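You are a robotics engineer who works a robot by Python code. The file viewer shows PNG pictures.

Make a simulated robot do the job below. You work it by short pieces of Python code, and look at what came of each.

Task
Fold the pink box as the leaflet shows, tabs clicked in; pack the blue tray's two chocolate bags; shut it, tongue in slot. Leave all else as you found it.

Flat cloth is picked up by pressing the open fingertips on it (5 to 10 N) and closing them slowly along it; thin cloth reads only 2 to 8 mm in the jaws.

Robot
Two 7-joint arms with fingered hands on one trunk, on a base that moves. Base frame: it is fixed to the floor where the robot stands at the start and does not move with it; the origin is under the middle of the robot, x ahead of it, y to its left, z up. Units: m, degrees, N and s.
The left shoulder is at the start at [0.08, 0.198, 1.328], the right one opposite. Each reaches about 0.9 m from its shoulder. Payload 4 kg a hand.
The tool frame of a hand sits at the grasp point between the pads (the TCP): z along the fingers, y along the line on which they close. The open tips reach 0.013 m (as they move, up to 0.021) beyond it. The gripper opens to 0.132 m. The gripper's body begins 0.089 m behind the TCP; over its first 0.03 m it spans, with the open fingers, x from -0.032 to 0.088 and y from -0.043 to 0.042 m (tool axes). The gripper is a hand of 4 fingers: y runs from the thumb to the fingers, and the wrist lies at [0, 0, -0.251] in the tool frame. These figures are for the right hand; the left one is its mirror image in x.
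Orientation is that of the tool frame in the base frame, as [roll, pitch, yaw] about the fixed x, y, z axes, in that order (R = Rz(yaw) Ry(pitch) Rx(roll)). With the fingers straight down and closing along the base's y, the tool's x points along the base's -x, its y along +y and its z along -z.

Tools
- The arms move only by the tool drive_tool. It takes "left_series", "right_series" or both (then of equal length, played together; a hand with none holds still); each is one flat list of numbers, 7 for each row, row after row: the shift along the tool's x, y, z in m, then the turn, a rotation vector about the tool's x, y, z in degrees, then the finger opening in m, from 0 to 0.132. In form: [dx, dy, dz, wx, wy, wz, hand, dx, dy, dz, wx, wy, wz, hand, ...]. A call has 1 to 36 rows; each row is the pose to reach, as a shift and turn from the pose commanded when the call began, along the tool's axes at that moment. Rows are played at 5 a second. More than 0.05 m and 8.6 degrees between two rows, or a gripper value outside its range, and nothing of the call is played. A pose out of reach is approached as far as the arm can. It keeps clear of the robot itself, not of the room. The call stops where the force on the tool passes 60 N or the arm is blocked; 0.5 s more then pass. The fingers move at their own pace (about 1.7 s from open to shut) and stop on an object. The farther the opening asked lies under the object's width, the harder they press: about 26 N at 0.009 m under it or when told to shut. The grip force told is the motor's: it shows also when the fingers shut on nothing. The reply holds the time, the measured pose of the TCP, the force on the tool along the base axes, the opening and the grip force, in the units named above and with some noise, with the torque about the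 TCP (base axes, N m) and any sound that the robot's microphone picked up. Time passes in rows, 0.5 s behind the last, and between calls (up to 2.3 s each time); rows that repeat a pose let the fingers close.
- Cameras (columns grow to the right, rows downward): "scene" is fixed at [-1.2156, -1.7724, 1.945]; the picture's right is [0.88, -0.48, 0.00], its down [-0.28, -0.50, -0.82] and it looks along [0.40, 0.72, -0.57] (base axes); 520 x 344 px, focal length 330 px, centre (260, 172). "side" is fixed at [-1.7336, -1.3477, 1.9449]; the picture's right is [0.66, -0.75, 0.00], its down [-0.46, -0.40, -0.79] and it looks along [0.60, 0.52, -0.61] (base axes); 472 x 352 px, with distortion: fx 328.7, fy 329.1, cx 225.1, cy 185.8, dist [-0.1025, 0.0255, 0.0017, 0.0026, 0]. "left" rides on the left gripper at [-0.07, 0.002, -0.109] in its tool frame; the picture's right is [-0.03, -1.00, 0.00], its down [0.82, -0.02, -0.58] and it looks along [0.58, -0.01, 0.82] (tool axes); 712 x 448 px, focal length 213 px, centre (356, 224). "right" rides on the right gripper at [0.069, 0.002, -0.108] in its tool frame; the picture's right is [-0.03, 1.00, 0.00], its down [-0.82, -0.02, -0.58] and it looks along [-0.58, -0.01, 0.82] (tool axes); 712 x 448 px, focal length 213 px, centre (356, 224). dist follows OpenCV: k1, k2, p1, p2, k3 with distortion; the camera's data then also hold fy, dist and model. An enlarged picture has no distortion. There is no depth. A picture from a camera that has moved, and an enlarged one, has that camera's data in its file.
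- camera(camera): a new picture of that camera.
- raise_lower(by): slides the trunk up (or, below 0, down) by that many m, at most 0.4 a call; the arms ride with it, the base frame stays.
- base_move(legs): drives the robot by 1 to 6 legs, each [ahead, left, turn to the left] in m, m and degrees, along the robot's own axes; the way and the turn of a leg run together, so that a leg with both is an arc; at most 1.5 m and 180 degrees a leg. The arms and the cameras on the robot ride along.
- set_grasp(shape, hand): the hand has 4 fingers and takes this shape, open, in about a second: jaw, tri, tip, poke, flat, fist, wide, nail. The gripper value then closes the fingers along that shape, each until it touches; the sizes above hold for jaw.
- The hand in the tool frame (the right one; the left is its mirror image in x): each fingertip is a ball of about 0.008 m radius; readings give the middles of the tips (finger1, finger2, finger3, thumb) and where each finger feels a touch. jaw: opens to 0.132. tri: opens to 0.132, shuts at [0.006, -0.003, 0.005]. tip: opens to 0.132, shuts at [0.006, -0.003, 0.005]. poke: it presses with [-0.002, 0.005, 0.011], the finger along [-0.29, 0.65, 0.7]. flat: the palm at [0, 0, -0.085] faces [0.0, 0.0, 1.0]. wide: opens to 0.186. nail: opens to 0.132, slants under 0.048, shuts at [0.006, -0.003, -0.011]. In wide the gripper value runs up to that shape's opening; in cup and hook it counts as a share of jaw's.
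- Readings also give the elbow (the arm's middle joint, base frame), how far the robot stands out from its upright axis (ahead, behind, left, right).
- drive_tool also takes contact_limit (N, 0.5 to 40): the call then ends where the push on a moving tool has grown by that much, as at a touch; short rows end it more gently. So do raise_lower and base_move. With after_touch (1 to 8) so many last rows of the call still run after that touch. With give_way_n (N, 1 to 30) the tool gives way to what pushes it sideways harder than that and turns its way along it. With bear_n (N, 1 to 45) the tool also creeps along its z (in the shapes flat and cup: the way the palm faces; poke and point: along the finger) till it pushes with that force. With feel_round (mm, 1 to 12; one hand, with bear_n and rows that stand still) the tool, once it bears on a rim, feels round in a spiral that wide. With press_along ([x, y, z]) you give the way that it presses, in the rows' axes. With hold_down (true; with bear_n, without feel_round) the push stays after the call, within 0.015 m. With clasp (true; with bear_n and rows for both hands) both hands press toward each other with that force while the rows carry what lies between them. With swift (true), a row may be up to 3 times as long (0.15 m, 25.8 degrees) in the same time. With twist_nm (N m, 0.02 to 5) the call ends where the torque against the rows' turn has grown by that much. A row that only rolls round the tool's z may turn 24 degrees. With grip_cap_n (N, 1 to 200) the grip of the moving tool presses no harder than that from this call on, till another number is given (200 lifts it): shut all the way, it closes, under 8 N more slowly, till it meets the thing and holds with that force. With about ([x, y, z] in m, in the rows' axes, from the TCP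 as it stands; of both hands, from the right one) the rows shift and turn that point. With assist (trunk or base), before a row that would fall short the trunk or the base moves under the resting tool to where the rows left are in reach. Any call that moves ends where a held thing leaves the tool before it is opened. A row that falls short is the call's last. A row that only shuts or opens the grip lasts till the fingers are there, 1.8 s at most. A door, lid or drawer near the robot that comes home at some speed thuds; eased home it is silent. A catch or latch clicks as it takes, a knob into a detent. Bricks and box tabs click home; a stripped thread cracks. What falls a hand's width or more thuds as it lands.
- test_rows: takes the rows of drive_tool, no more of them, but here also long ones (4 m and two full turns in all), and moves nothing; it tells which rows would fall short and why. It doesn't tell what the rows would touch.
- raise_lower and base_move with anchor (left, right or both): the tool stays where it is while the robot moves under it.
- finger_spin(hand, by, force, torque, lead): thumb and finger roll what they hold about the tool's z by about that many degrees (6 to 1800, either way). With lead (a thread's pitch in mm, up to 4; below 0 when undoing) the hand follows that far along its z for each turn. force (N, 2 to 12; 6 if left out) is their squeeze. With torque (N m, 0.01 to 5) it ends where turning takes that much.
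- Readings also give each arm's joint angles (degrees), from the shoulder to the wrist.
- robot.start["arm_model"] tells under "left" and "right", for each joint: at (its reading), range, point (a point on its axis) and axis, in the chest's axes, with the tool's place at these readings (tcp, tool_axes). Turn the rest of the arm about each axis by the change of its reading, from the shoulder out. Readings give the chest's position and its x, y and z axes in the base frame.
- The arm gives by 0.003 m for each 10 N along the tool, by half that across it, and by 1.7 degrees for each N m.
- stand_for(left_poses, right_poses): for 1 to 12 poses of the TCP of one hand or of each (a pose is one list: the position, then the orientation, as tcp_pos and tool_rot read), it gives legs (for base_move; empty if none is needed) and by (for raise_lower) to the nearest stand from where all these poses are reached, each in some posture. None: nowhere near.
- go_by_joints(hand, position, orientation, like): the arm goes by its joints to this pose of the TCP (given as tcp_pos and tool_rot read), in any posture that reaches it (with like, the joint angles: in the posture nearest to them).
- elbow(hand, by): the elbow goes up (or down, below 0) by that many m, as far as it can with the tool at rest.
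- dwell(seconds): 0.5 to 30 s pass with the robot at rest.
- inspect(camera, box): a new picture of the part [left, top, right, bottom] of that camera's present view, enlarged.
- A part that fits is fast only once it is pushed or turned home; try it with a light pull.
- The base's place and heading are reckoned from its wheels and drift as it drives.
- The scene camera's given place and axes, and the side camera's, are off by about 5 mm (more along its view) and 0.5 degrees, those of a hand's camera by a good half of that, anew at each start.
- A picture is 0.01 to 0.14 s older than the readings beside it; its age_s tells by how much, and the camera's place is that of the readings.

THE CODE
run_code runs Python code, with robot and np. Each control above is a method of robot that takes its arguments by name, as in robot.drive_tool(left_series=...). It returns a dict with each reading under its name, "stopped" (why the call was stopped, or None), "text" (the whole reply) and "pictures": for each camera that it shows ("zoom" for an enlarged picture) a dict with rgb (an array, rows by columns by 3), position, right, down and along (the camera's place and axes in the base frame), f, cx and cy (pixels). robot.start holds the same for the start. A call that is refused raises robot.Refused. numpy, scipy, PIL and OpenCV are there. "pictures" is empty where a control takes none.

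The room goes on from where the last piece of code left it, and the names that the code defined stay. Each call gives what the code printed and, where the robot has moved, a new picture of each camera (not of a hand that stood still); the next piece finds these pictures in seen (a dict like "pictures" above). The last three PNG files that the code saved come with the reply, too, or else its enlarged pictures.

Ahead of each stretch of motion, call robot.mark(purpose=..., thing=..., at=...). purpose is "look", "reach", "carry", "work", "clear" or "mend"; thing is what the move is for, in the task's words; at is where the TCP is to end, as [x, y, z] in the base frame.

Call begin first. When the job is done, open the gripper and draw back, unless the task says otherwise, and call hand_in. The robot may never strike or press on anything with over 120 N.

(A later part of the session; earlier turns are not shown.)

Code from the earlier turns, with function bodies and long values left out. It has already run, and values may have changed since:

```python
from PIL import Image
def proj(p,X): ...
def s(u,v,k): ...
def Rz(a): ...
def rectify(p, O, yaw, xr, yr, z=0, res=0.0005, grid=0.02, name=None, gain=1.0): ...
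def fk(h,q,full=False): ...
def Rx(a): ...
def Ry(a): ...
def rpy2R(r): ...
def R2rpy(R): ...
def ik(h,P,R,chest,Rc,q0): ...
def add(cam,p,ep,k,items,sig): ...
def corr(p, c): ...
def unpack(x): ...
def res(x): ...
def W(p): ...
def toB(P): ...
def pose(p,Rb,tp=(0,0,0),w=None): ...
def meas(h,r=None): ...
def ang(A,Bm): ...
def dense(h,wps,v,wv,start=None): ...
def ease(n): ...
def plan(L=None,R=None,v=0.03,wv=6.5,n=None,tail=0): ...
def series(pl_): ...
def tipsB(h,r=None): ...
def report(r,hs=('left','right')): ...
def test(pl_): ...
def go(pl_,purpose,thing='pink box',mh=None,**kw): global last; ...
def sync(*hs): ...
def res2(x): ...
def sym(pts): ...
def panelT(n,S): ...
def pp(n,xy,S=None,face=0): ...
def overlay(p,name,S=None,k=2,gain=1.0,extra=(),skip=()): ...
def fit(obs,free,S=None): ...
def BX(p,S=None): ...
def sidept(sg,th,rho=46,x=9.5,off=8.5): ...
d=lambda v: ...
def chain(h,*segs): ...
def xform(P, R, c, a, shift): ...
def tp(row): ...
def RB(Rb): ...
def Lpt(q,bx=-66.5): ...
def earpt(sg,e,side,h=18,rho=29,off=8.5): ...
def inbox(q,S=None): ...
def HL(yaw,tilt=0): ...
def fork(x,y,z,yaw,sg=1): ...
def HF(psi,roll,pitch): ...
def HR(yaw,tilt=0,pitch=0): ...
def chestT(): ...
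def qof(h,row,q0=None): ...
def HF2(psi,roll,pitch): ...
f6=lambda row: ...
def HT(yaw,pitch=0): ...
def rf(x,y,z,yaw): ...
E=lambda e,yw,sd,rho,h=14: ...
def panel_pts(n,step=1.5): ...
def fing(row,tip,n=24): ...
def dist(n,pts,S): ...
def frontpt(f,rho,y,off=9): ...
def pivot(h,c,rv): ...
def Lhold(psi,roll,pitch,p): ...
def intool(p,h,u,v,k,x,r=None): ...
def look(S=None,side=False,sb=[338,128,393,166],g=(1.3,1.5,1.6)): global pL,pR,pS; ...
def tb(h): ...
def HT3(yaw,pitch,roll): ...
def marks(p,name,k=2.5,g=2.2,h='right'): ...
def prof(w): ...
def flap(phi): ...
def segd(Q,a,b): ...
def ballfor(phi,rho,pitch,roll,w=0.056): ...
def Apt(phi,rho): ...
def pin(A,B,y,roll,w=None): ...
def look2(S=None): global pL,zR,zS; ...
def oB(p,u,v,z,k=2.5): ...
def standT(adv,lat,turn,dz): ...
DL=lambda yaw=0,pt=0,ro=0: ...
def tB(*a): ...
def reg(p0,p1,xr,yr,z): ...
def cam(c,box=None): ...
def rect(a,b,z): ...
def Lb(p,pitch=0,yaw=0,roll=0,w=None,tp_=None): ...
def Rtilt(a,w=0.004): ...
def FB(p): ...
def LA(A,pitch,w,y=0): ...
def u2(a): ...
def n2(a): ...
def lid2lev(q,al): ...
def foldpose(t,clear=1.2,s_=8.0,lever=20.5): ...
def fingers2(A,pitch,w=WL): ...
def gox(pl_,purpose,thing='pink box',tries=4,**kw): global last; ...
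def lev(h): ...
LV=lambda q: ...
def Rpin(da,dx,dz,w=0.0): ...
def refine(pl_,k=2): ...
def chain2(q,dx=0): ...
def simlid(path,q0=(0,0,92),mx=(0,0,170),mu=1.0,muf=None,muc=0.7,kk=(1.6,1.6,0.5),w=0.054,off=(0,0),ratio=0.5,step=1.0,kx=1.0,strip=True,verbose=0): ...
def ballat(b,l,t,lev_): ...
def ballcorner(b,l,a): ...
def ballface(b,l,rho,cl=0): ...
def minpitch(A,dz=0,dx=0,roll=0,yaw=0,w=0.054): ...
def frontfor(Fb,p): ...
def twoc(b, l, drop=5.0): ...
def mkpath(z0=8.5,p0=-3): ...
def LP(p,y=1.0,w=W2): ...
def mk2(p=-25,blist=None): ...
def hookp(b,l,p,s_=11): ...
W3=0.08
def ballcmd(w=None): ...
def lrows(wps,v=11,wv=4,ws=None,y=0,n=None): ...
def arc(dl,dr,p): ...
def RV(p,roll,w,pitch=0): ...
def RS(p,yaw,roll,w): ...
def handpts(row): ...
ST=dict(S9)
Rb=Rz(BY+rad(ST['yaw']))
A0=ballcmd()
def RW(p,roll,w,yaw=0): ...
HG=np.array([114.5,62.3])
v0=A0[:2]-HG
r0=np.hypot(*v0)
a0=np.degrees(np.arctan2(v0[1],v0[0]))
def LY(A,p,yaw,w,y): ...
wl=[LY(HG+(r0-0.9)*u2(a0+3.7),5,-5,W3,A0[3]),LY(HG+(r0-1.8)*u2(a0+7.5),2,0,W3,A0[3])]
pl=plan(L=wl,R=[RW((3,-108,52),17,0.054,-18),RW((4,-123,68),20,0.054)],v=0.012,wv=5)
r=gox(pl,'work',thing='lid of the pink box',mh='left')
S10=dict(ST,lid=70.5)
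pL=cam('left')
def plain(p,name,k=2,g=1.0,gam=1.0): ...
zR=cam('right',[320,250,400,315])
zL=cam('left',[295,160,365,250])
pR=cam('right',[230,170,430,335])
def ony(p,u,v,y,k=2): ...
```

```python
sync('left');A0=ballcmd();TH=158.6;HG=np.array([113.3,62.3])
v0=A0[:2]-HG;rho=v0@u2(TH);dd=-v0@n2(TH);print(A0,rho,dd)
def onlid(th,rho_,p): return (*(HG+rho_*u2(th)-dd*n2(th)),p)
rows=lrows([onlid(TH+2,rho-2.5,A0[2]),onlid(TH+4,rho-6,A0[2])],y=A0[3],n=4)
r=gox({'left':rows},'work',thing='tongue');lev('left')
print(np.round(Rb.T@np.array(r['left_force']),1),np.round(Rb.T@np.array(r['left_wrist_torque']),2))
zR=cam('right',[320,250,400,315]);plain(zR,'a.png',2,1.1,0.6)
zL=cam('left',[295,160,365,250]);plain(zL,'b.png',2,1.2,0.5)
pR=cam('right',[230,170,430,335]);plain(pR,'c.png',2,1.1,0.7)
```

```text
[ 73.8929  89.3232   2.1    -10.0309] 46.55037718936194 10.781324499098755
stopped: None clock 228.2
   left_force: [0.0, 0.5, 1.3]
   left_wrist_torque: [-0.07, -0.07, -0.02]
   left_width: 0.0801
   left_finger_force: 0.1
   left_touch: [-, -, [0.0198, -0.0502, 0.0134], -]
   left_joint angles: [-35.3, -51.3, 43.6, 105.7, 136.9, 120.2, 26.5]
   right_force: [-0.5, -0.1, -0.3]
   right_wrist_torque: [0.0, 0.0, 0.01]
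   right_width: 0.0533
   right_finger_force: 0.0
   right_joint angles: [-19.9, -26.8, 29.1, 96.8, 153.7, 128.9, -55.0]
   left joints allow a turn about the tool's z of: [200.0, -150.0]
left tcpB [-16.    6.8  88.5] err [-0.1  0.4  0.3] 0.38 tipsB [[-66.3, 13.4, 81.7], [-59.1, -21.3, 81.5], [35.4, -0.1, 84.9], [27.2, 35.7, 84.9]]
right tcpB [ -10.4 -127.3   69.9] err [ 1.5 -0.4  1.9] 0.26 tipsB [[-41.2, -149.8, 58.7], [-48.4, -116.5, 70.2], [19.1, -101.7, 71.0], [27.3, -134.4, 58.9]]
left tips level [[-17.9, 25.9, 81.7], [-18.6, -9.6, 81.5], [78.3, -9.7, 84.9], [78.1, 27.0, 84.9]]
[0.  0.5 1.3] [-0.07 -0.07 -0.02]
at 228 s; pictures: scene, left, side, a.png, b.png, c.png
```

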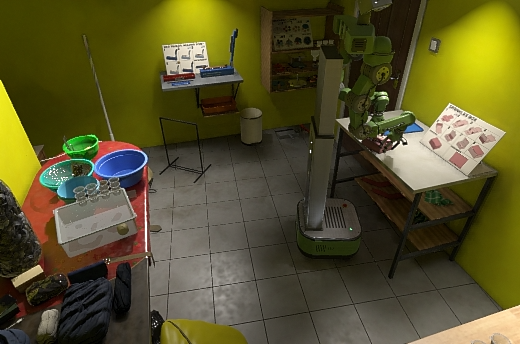

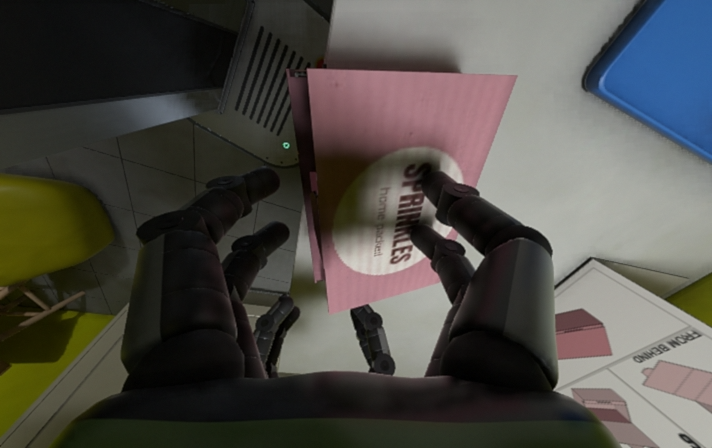

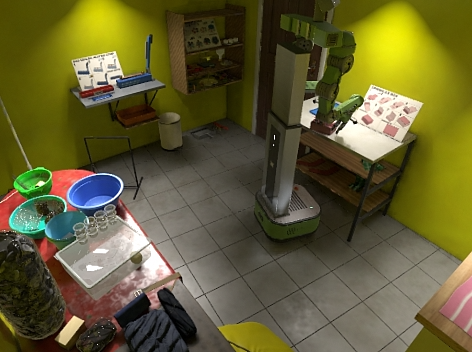

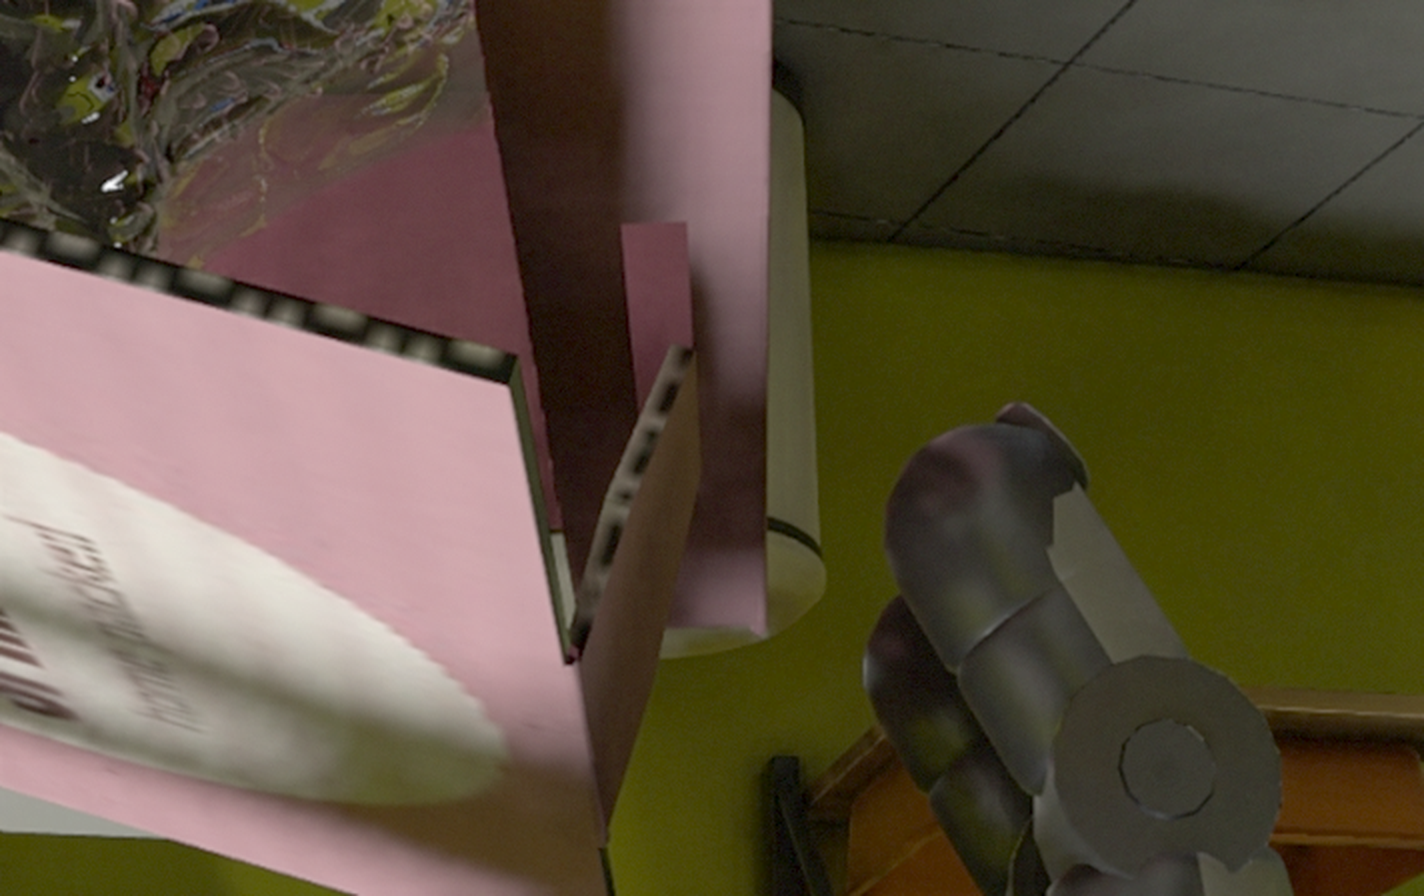

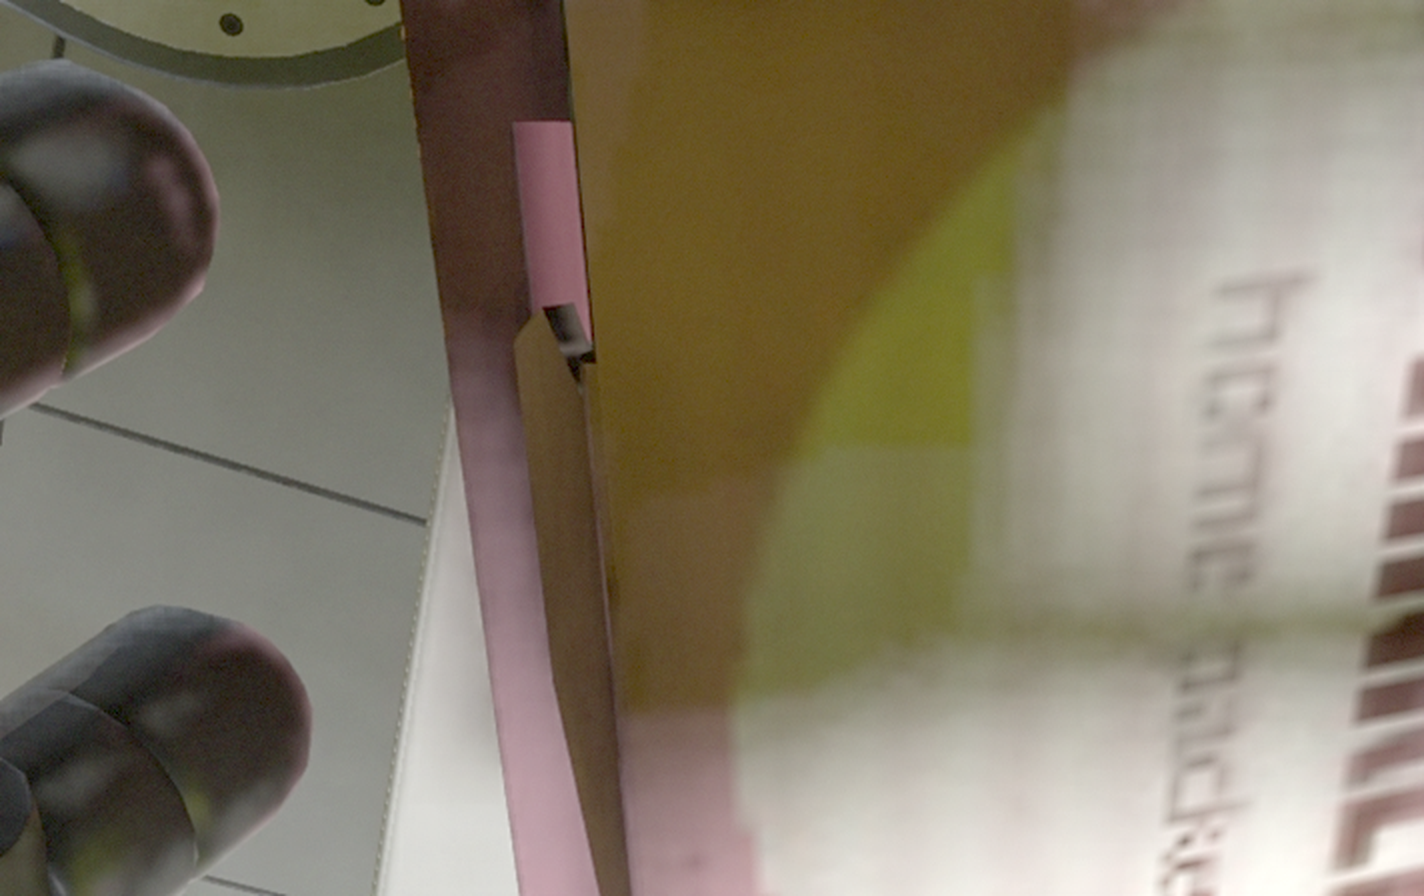

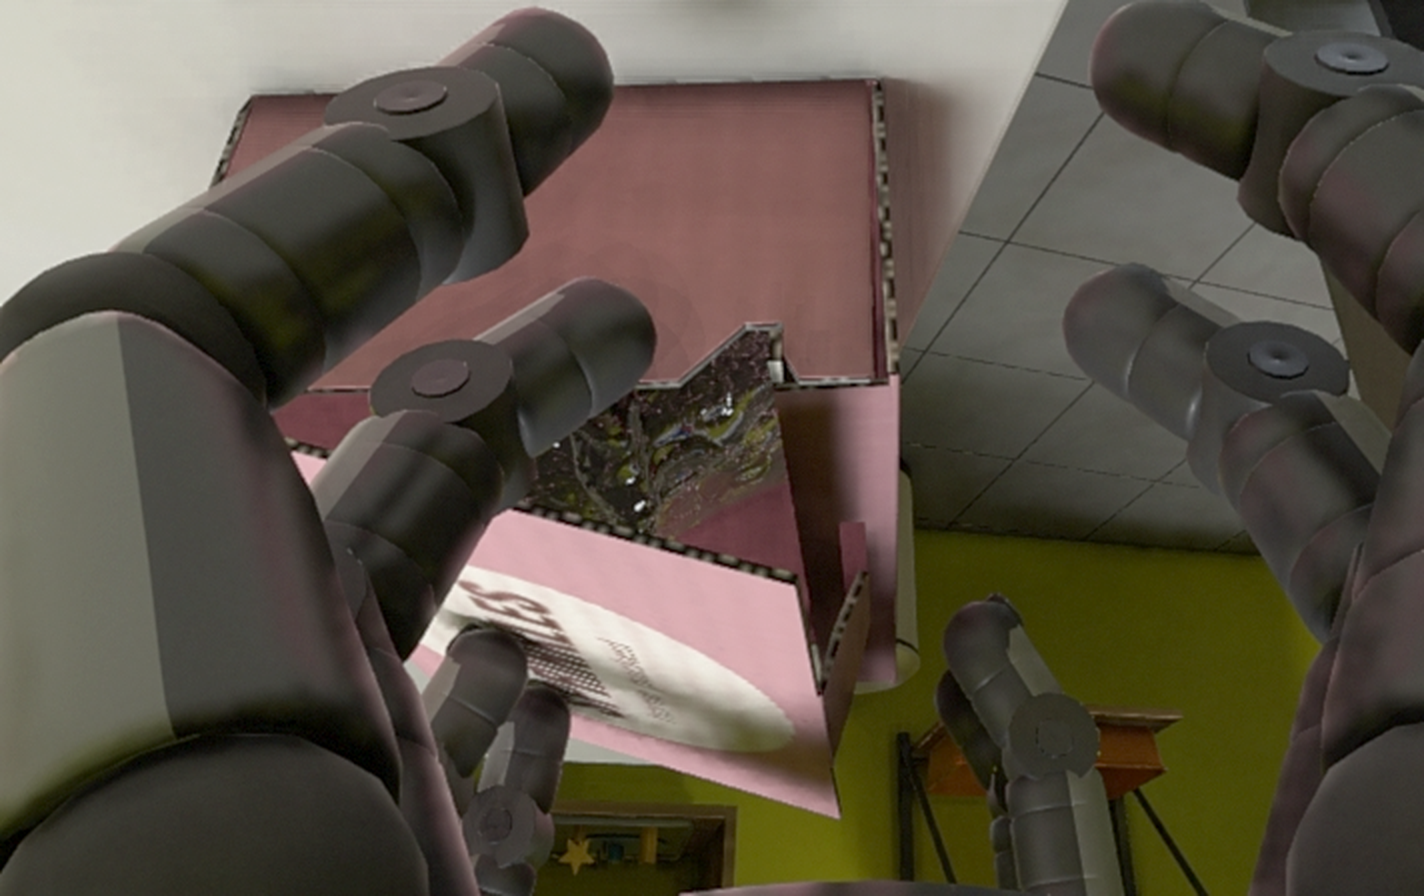

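```python
for nm,u,v,y in [('slot near rear',621,224,-26.7),('slot near front',686,222,-26.7),('tip inner',669,343,-14.3),('tip outer',695,351,-14.3),('tip far outer',701,475,14.3),('lid corner lower',517,353,-80),('lid corner upper',510,382,-80),('root outer',580,652,-24)]: print('R',nm,ony(zR,u,v,y))
for nm,u,v,y in [('slot front',512,122,26.7),('tip outer',514,345,14.3),('tip outer far',553,685,-14.3)]: print('L',nm,ony(zL,u,v,y))
```

```text
R slot near rear [  7.4 -26.7  64.8]
R slot near front [  2.6 -26.7  64.7]
R tip inner [  4.1 -14.3  69.2]
R tip outer [  2.1 -14.3  69.8]
R tip far outer [ 1.9 14.3 69.6]
R lid corner lower [ 11.3 -80.   95.1]
R lid corner upper [ 11.7 -80.   96.7]
R root outer [ 10.3 -24.   94.9]
L slot front [ 3.1 26.7 61.6]
L tip outer [ 3.  14.3 68.4]
L tip outer far [  2.8 -14.3  66.7]
at 228 s; pictures: none, as the robot has not moved
```

```python
A0=ballcmd();print(A0)
rows=lrows([(A0[0]+10,A0[1]-2.5,A0[2])],y=A0[3],n=4)
r=gox({'left':rows},'work',thing='tongue');lev('left')
print(np.round(Rb.T@np.array(r['left_force']),1),np.round(Rb.T@np.array(r['left_wrist_torque']),2))
zR=cam('right',[320,250,400,315]);plain(zR,'a.png',2,1.1,0.6)
zL=cam('left',[270,160,340,250]);plain(zL,'b.png',2,1.2,0.5)
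pR=cam('right',[230,170,430,335]);plain(pR,'c.png',2,1.1,0.7)
```

```text
[ 77.8293  84.7142   2.1    -10.0309]
stopped: None clock 229.5
   left_force: [-0.1, -0.3, 1.6]
   left_wrist_torque: [-0.04, -0.1, -0.01]
   left_width: 0.0801
   left_finger_force: 0.1
   left_touch: [-, -, [0.0185, -0.0499, 0.0135], -]
   left_joint angles: [-32.8, -50.4, 43.5, 104.7, 137.3, 119.5, 24.4]
   right_force: [0.0, -0.5, 0.7]
   right_wrist_torque: [0.0, -0.03, 0.04]
   right_width: 0.0533
   right_finger_force: 0.1
   right_joint angles: [-19.9, -26.8, 29.1, 96.8, 153.7, 128.9, -55.0]
   left joints allow a turn about the tool's z of: [200.0, -150.0]
left tcpB [-6.   8.9 84.7] err [ 0.1  0.2 -1. ] 0.34 tipsB [[-56.3, 15.4, 77.9], [-49.1, -19.3, 77.7], [45.4, 2.0, 81.1], [37.2, 37.7, 81.1]]
right tcpB [ -10.5 -127.4   69.9] err [ 1.4 -0.4  1.9] 0.26 tipsB [[-41.3, -149.8, 58.7], [-48.5, -116.5, 70.2], [19.0, -101.7, 71.0], [27.2, -134.4, 58.9]]
left tips level [[-7.7, 25.6, 77.9], [-8.4, -9.8, 77.7], [88.5, -10.0, 81.1], [88.3, 26.7, 81.1]]
[-0.1 -0.3  1.6] [-0.04 -0.1  -0.01]
at 230 s; pictures: scene, left, side, a.png, b.png, c.png
```

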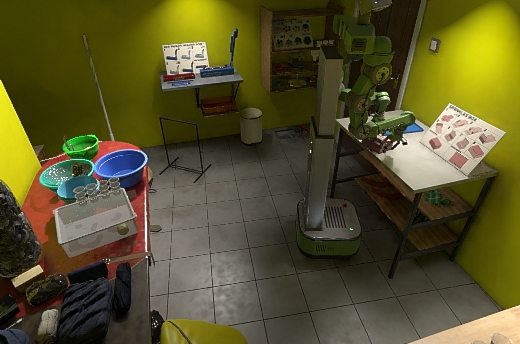

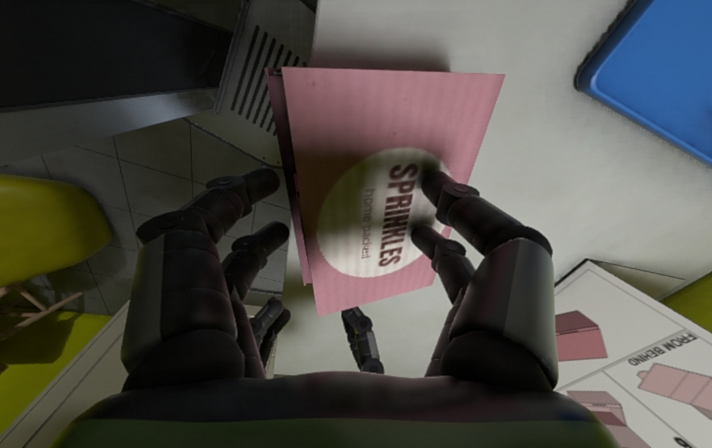

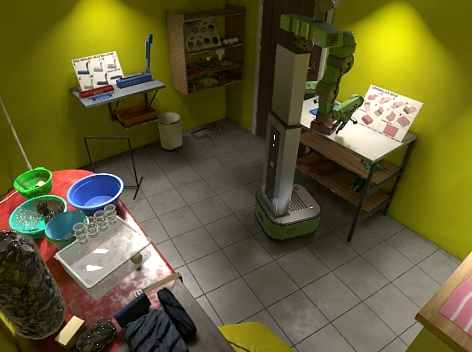

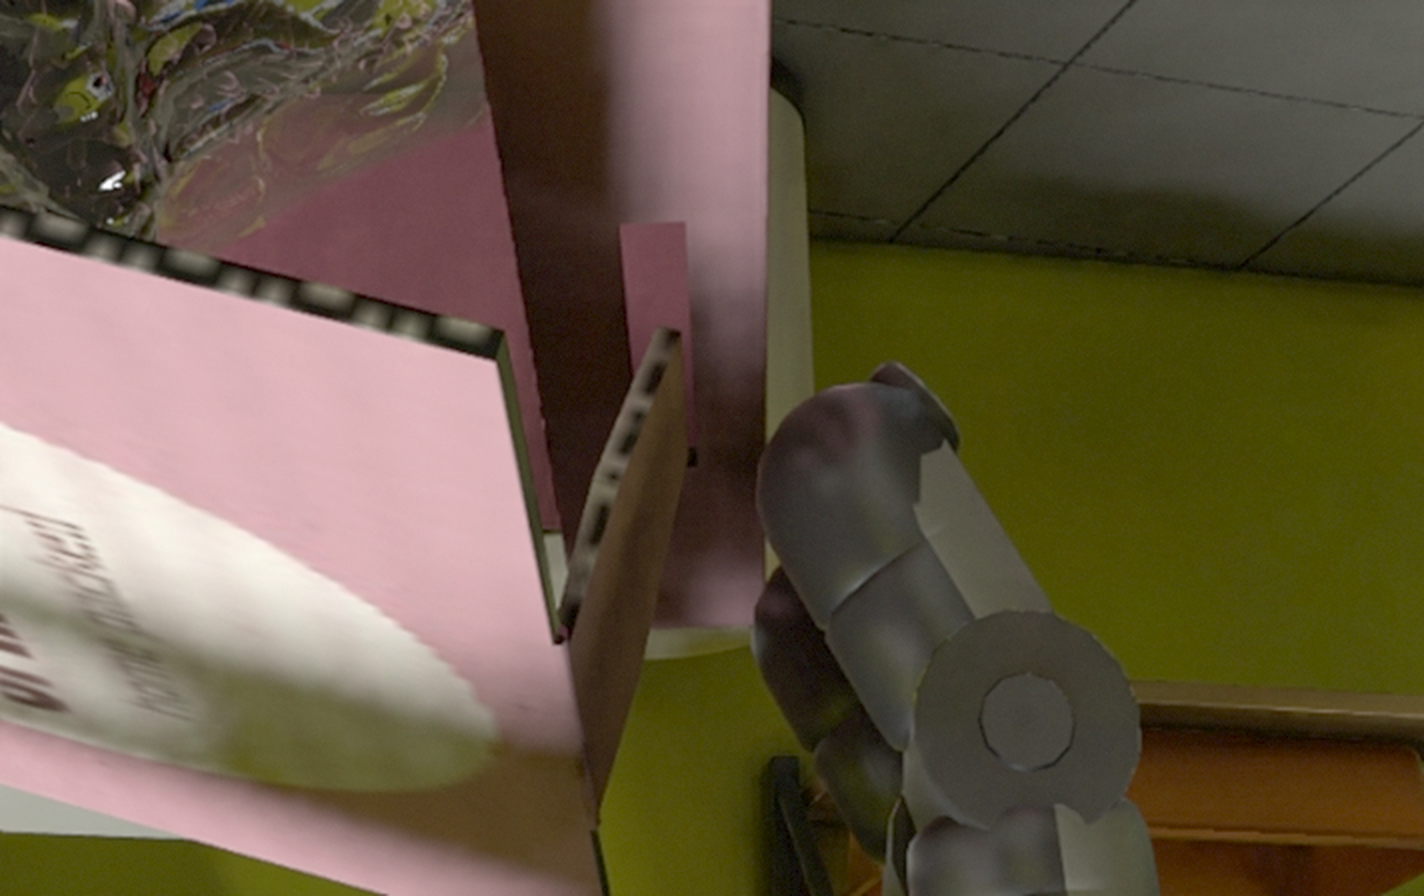

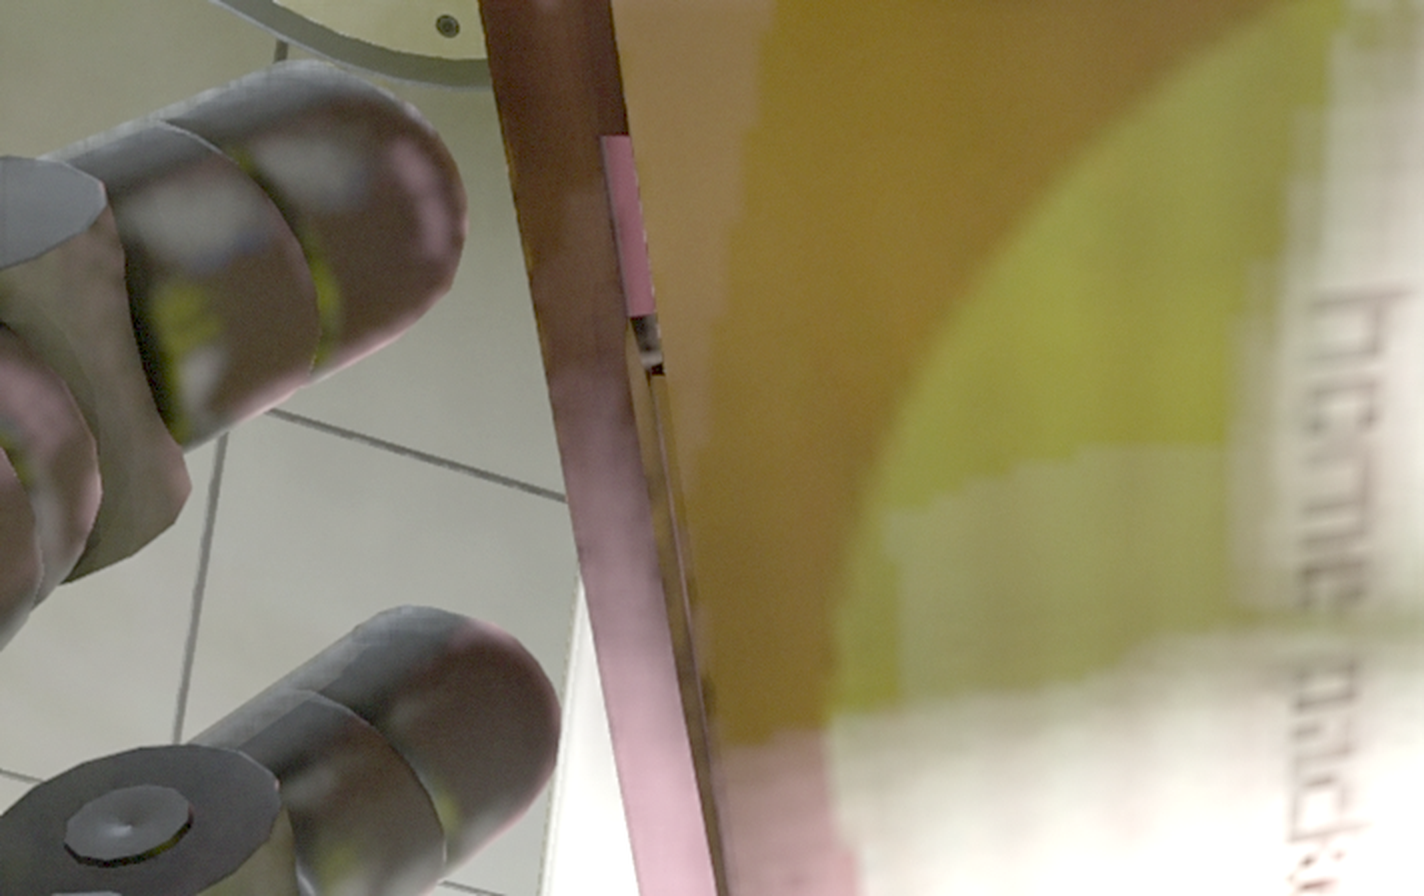

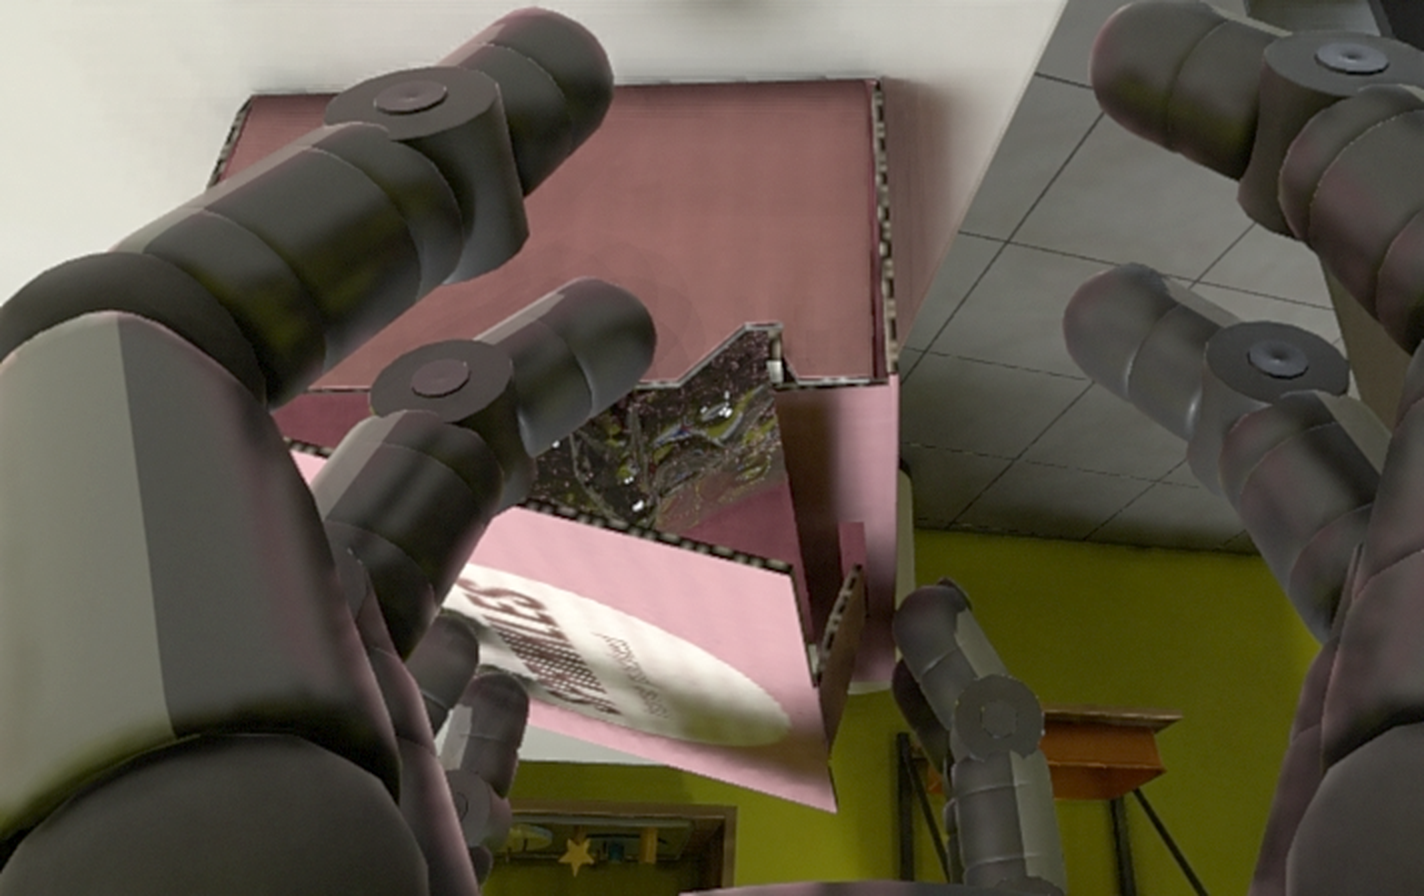

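```python
sync('left');A0=ballcmd();print(A0)
rows=lrows([(A0[0]+1.5,A0[1]-2.0,0.5),(A0[0]+2.2,A0[1]-4.0,-2)],y=A0[3],n=5)
r=gox({'left':rows},'work',thing='tongue',contact_limit=5);lev('left')
print(np.round(Rb.T@np.array(r['left_force']),1),np.round(Rb.T@np.array(r['left_wrist_torque']),2))
zR=cam('right',[320,250,400,315]);plain(zR,'a.png',2,1.1,0.6)
pR=cam('right',[230,170,430,335]);plain(pR,'c.png',2,1.1,0.7)
```

```text
[ 87.944   81.3913   2.3    -10.0851]
stopped: None clock 231.0
   left_force: [0.6, -0.5, 2.4]
   left_wrist_torque: [-0.05, -0.15, 0.0]
   left_width: 0.0801
   left_finger_force: 0.0
   left_touch: [-, -, [0.0169, -0.0491, 0.0141], -]
   left_joint angles: [-27.1, -49.3, 44.9, 102.4, 139.7, 122.5, 17.5]
   right_force: [0.1, 0.2, 0.2]
   right_wrist_torque: [0.01, 0.01, 0.01]
   right_width: 0.0533
   right_finger_force: 0.1
   right_joint angles: [-19.9, -26.8, 29.1, 96.8, 153.7, 128.9, -55.0]
   left joints allow a turn about the tool's z of: [190.0, -160.0]
left tcpB [-3.9  8.  84.9] err [-0.4 -1.2  0.6] 0.32 tipsB [[-54.5, 14.3, 81.7], [-47.2, -20.5, 81.8], [47.2, 1.1, 77.7], [38.8, 36.9, 77.4]]
right tcpB [ -10.5 -127.4   69.9] err [ 1.4 -0.4  1.9] 0.26 tipsB [[-41.3, -149.8, 58.7], [-48.5, -116.5, 70.2], [19.0, -101.7, 71.0], [27.2, -134.4, 58.9]]
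left tips level [[-6.3, 24.1, 81.7], [-6.8, -11.4, 81.8], [90.0, -11.2, 77.7], [89.7, 25.5, 77.4]]
[ 0.6 -0.5  2.4] [-0.05 -0.15  0.  ]
at 231 s; pictures: scene, left, side, a.png, c.png
```

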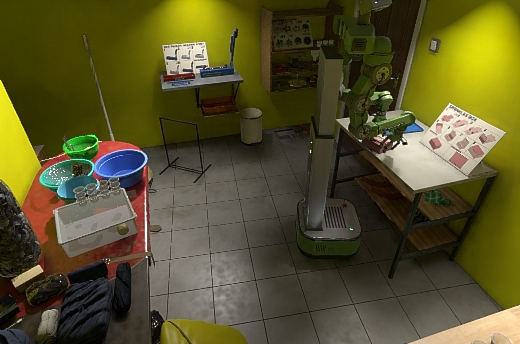

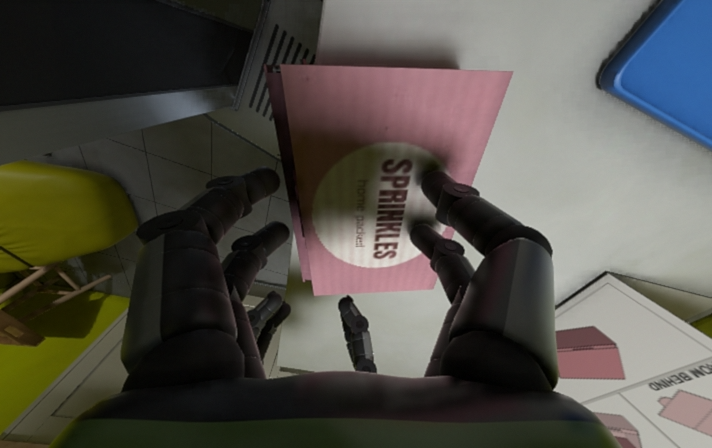

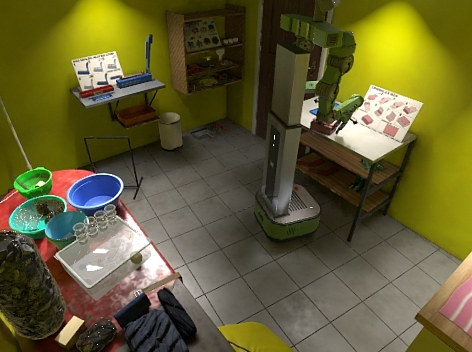

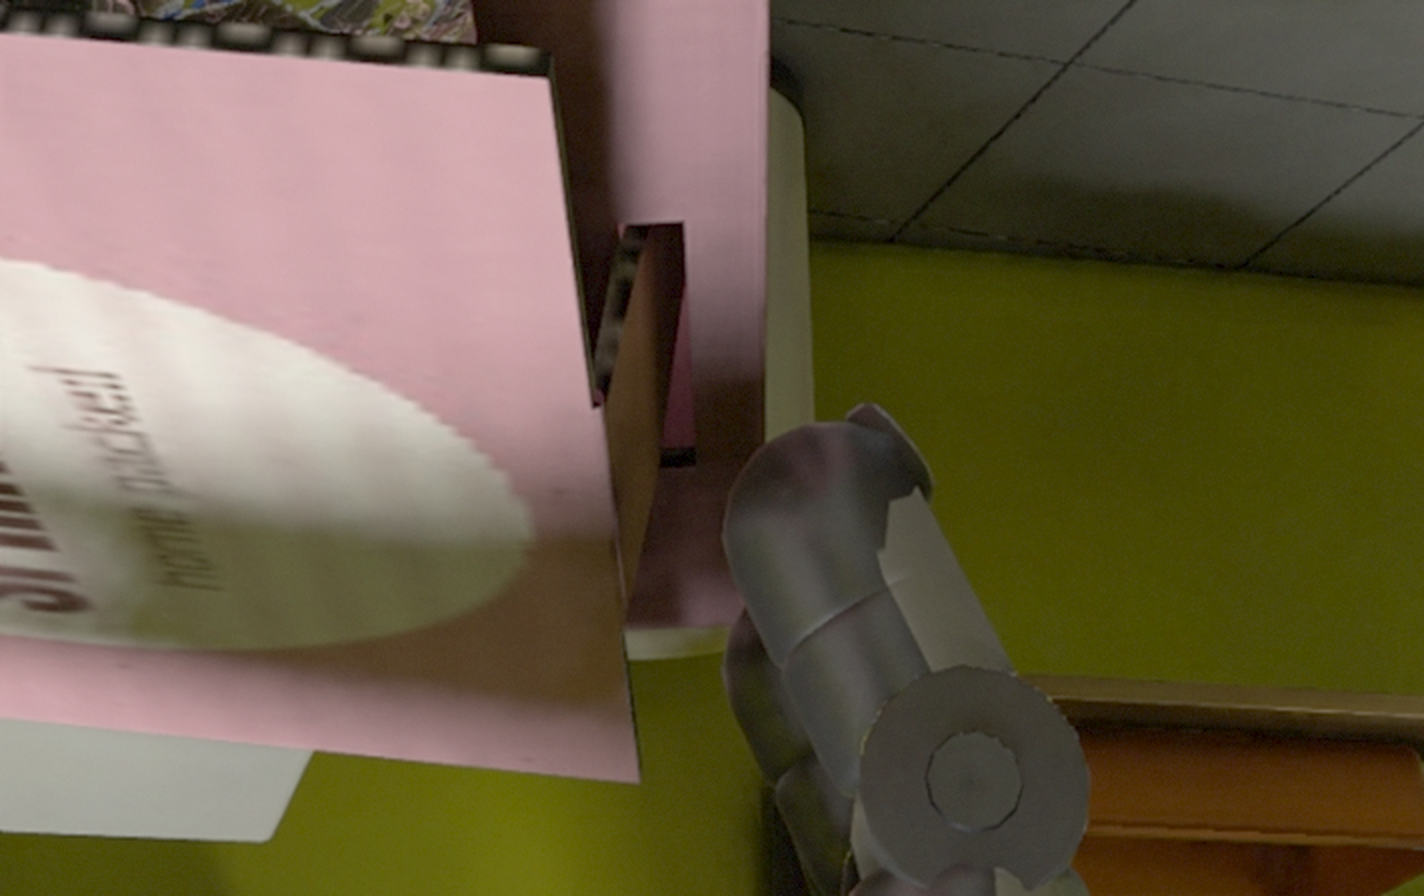

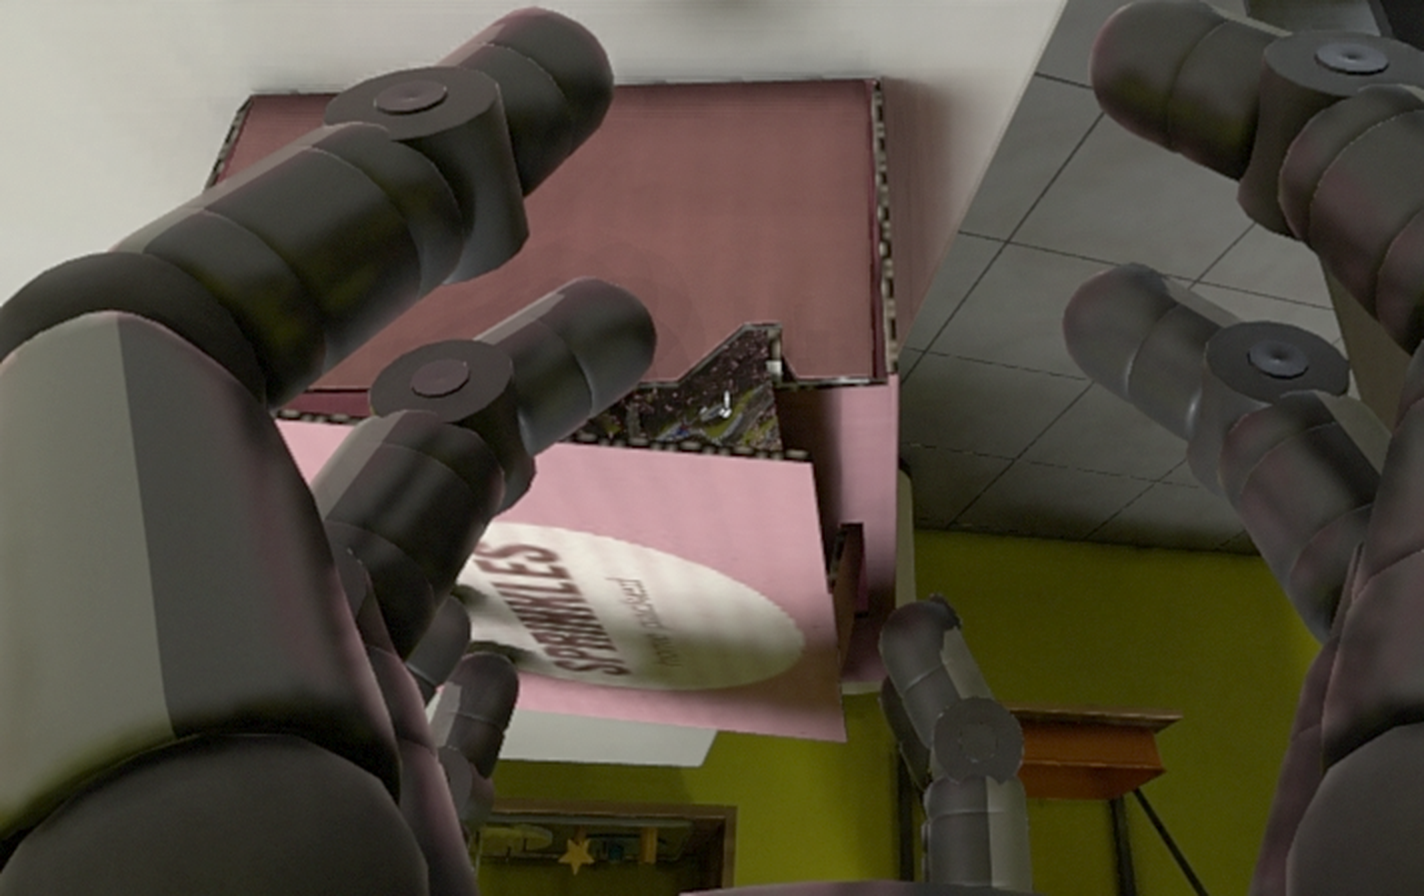

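```python
A0=ballcmd();print(A0)
rows=lrows([(A0[0]-0.3,A0[1]-3.0,-4),(A0[0]-0.5,A0[1]-6.5,-6)],y=A0[3],n=6)
r=gox({'left':rows},'work',thing='lid of the pink box',contact_limit=7);lev('left')
print(np.round(Rb.T@np.array(r['left_force']),1),np.round(Rb.T@np.array(r['left_wrist_torque']),2))
zR=cam('right',[320,230,400,305]);plain(zR,'a.png',2,1.1,0.6)
pR=cam('right',[230,170,430,335]);plain(pR,'c.png',2,1.1,0.7)
z=cam('side',[305,110,350,145]);plain(z,'b.png',2.5,1.2,0.7)
```

```text
[ 90.144   77.3913  -2.     -10.0851]
stopped: None clock 232.6
   left_force: [0.1, 0.0, 6.3]
   left_wrist_torque: [-0.05, -0.33, -0.04]
   left_width: 0.0793
   left_finger_force: 0.0
   left_touch: [-, -, [0.0157, -0.0489, 0.014], [-0.021, -0.053, 0.0134]]
   left_joint angles: [-23.1, -48.4, 46.0, 100.2, 141.0, 125.3, 12.5]
   right_force: [-0.2, 0.3, 1.0]
   right_wrist_torque: [-0.03, 0.01, 0.0]
   right_width: 0.0533
   right_finger_force: 0.0
   right_joint angles: [-19.9, -26.8, 29.1, 96.8, 153.8, 128.8, -55.0]
   left joints allow a turn about the tool's z of: [190.0, -160.0]
   heard: click
left tcpB [-3.   8.9 83.7] err [ 0.4 -0.4  2.6] 0.64 tipsB [[-53.8, 15.1, 83.3], [-46.4, -19.6, 83.6], [46.0, 1.1, 74.5], [39.1, 37.7, 73.3]]
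right tcpB [ -10.7 -127.3   69.9] err [ 1.2 -0.4  1.9] 0.26 tipsB [[-41.5, -149.8, 58.7], [-48.7, -116.5, 70.2], [18.8, -101.7, 71.0], [27.0, -134.3, 58.9]]
left tips level [[-5.4, 24.7, 83.3], [-5.9, -10.8, 83.6], [88.9, -11.0, 74.5], [90.2, 26.2, 73.3]]
[ 0.1 -0.   6.3] [-0.05 -0.33 -0.04]
at 233 s; pictures: scene, left, side, a.png, c.png, b.png
```

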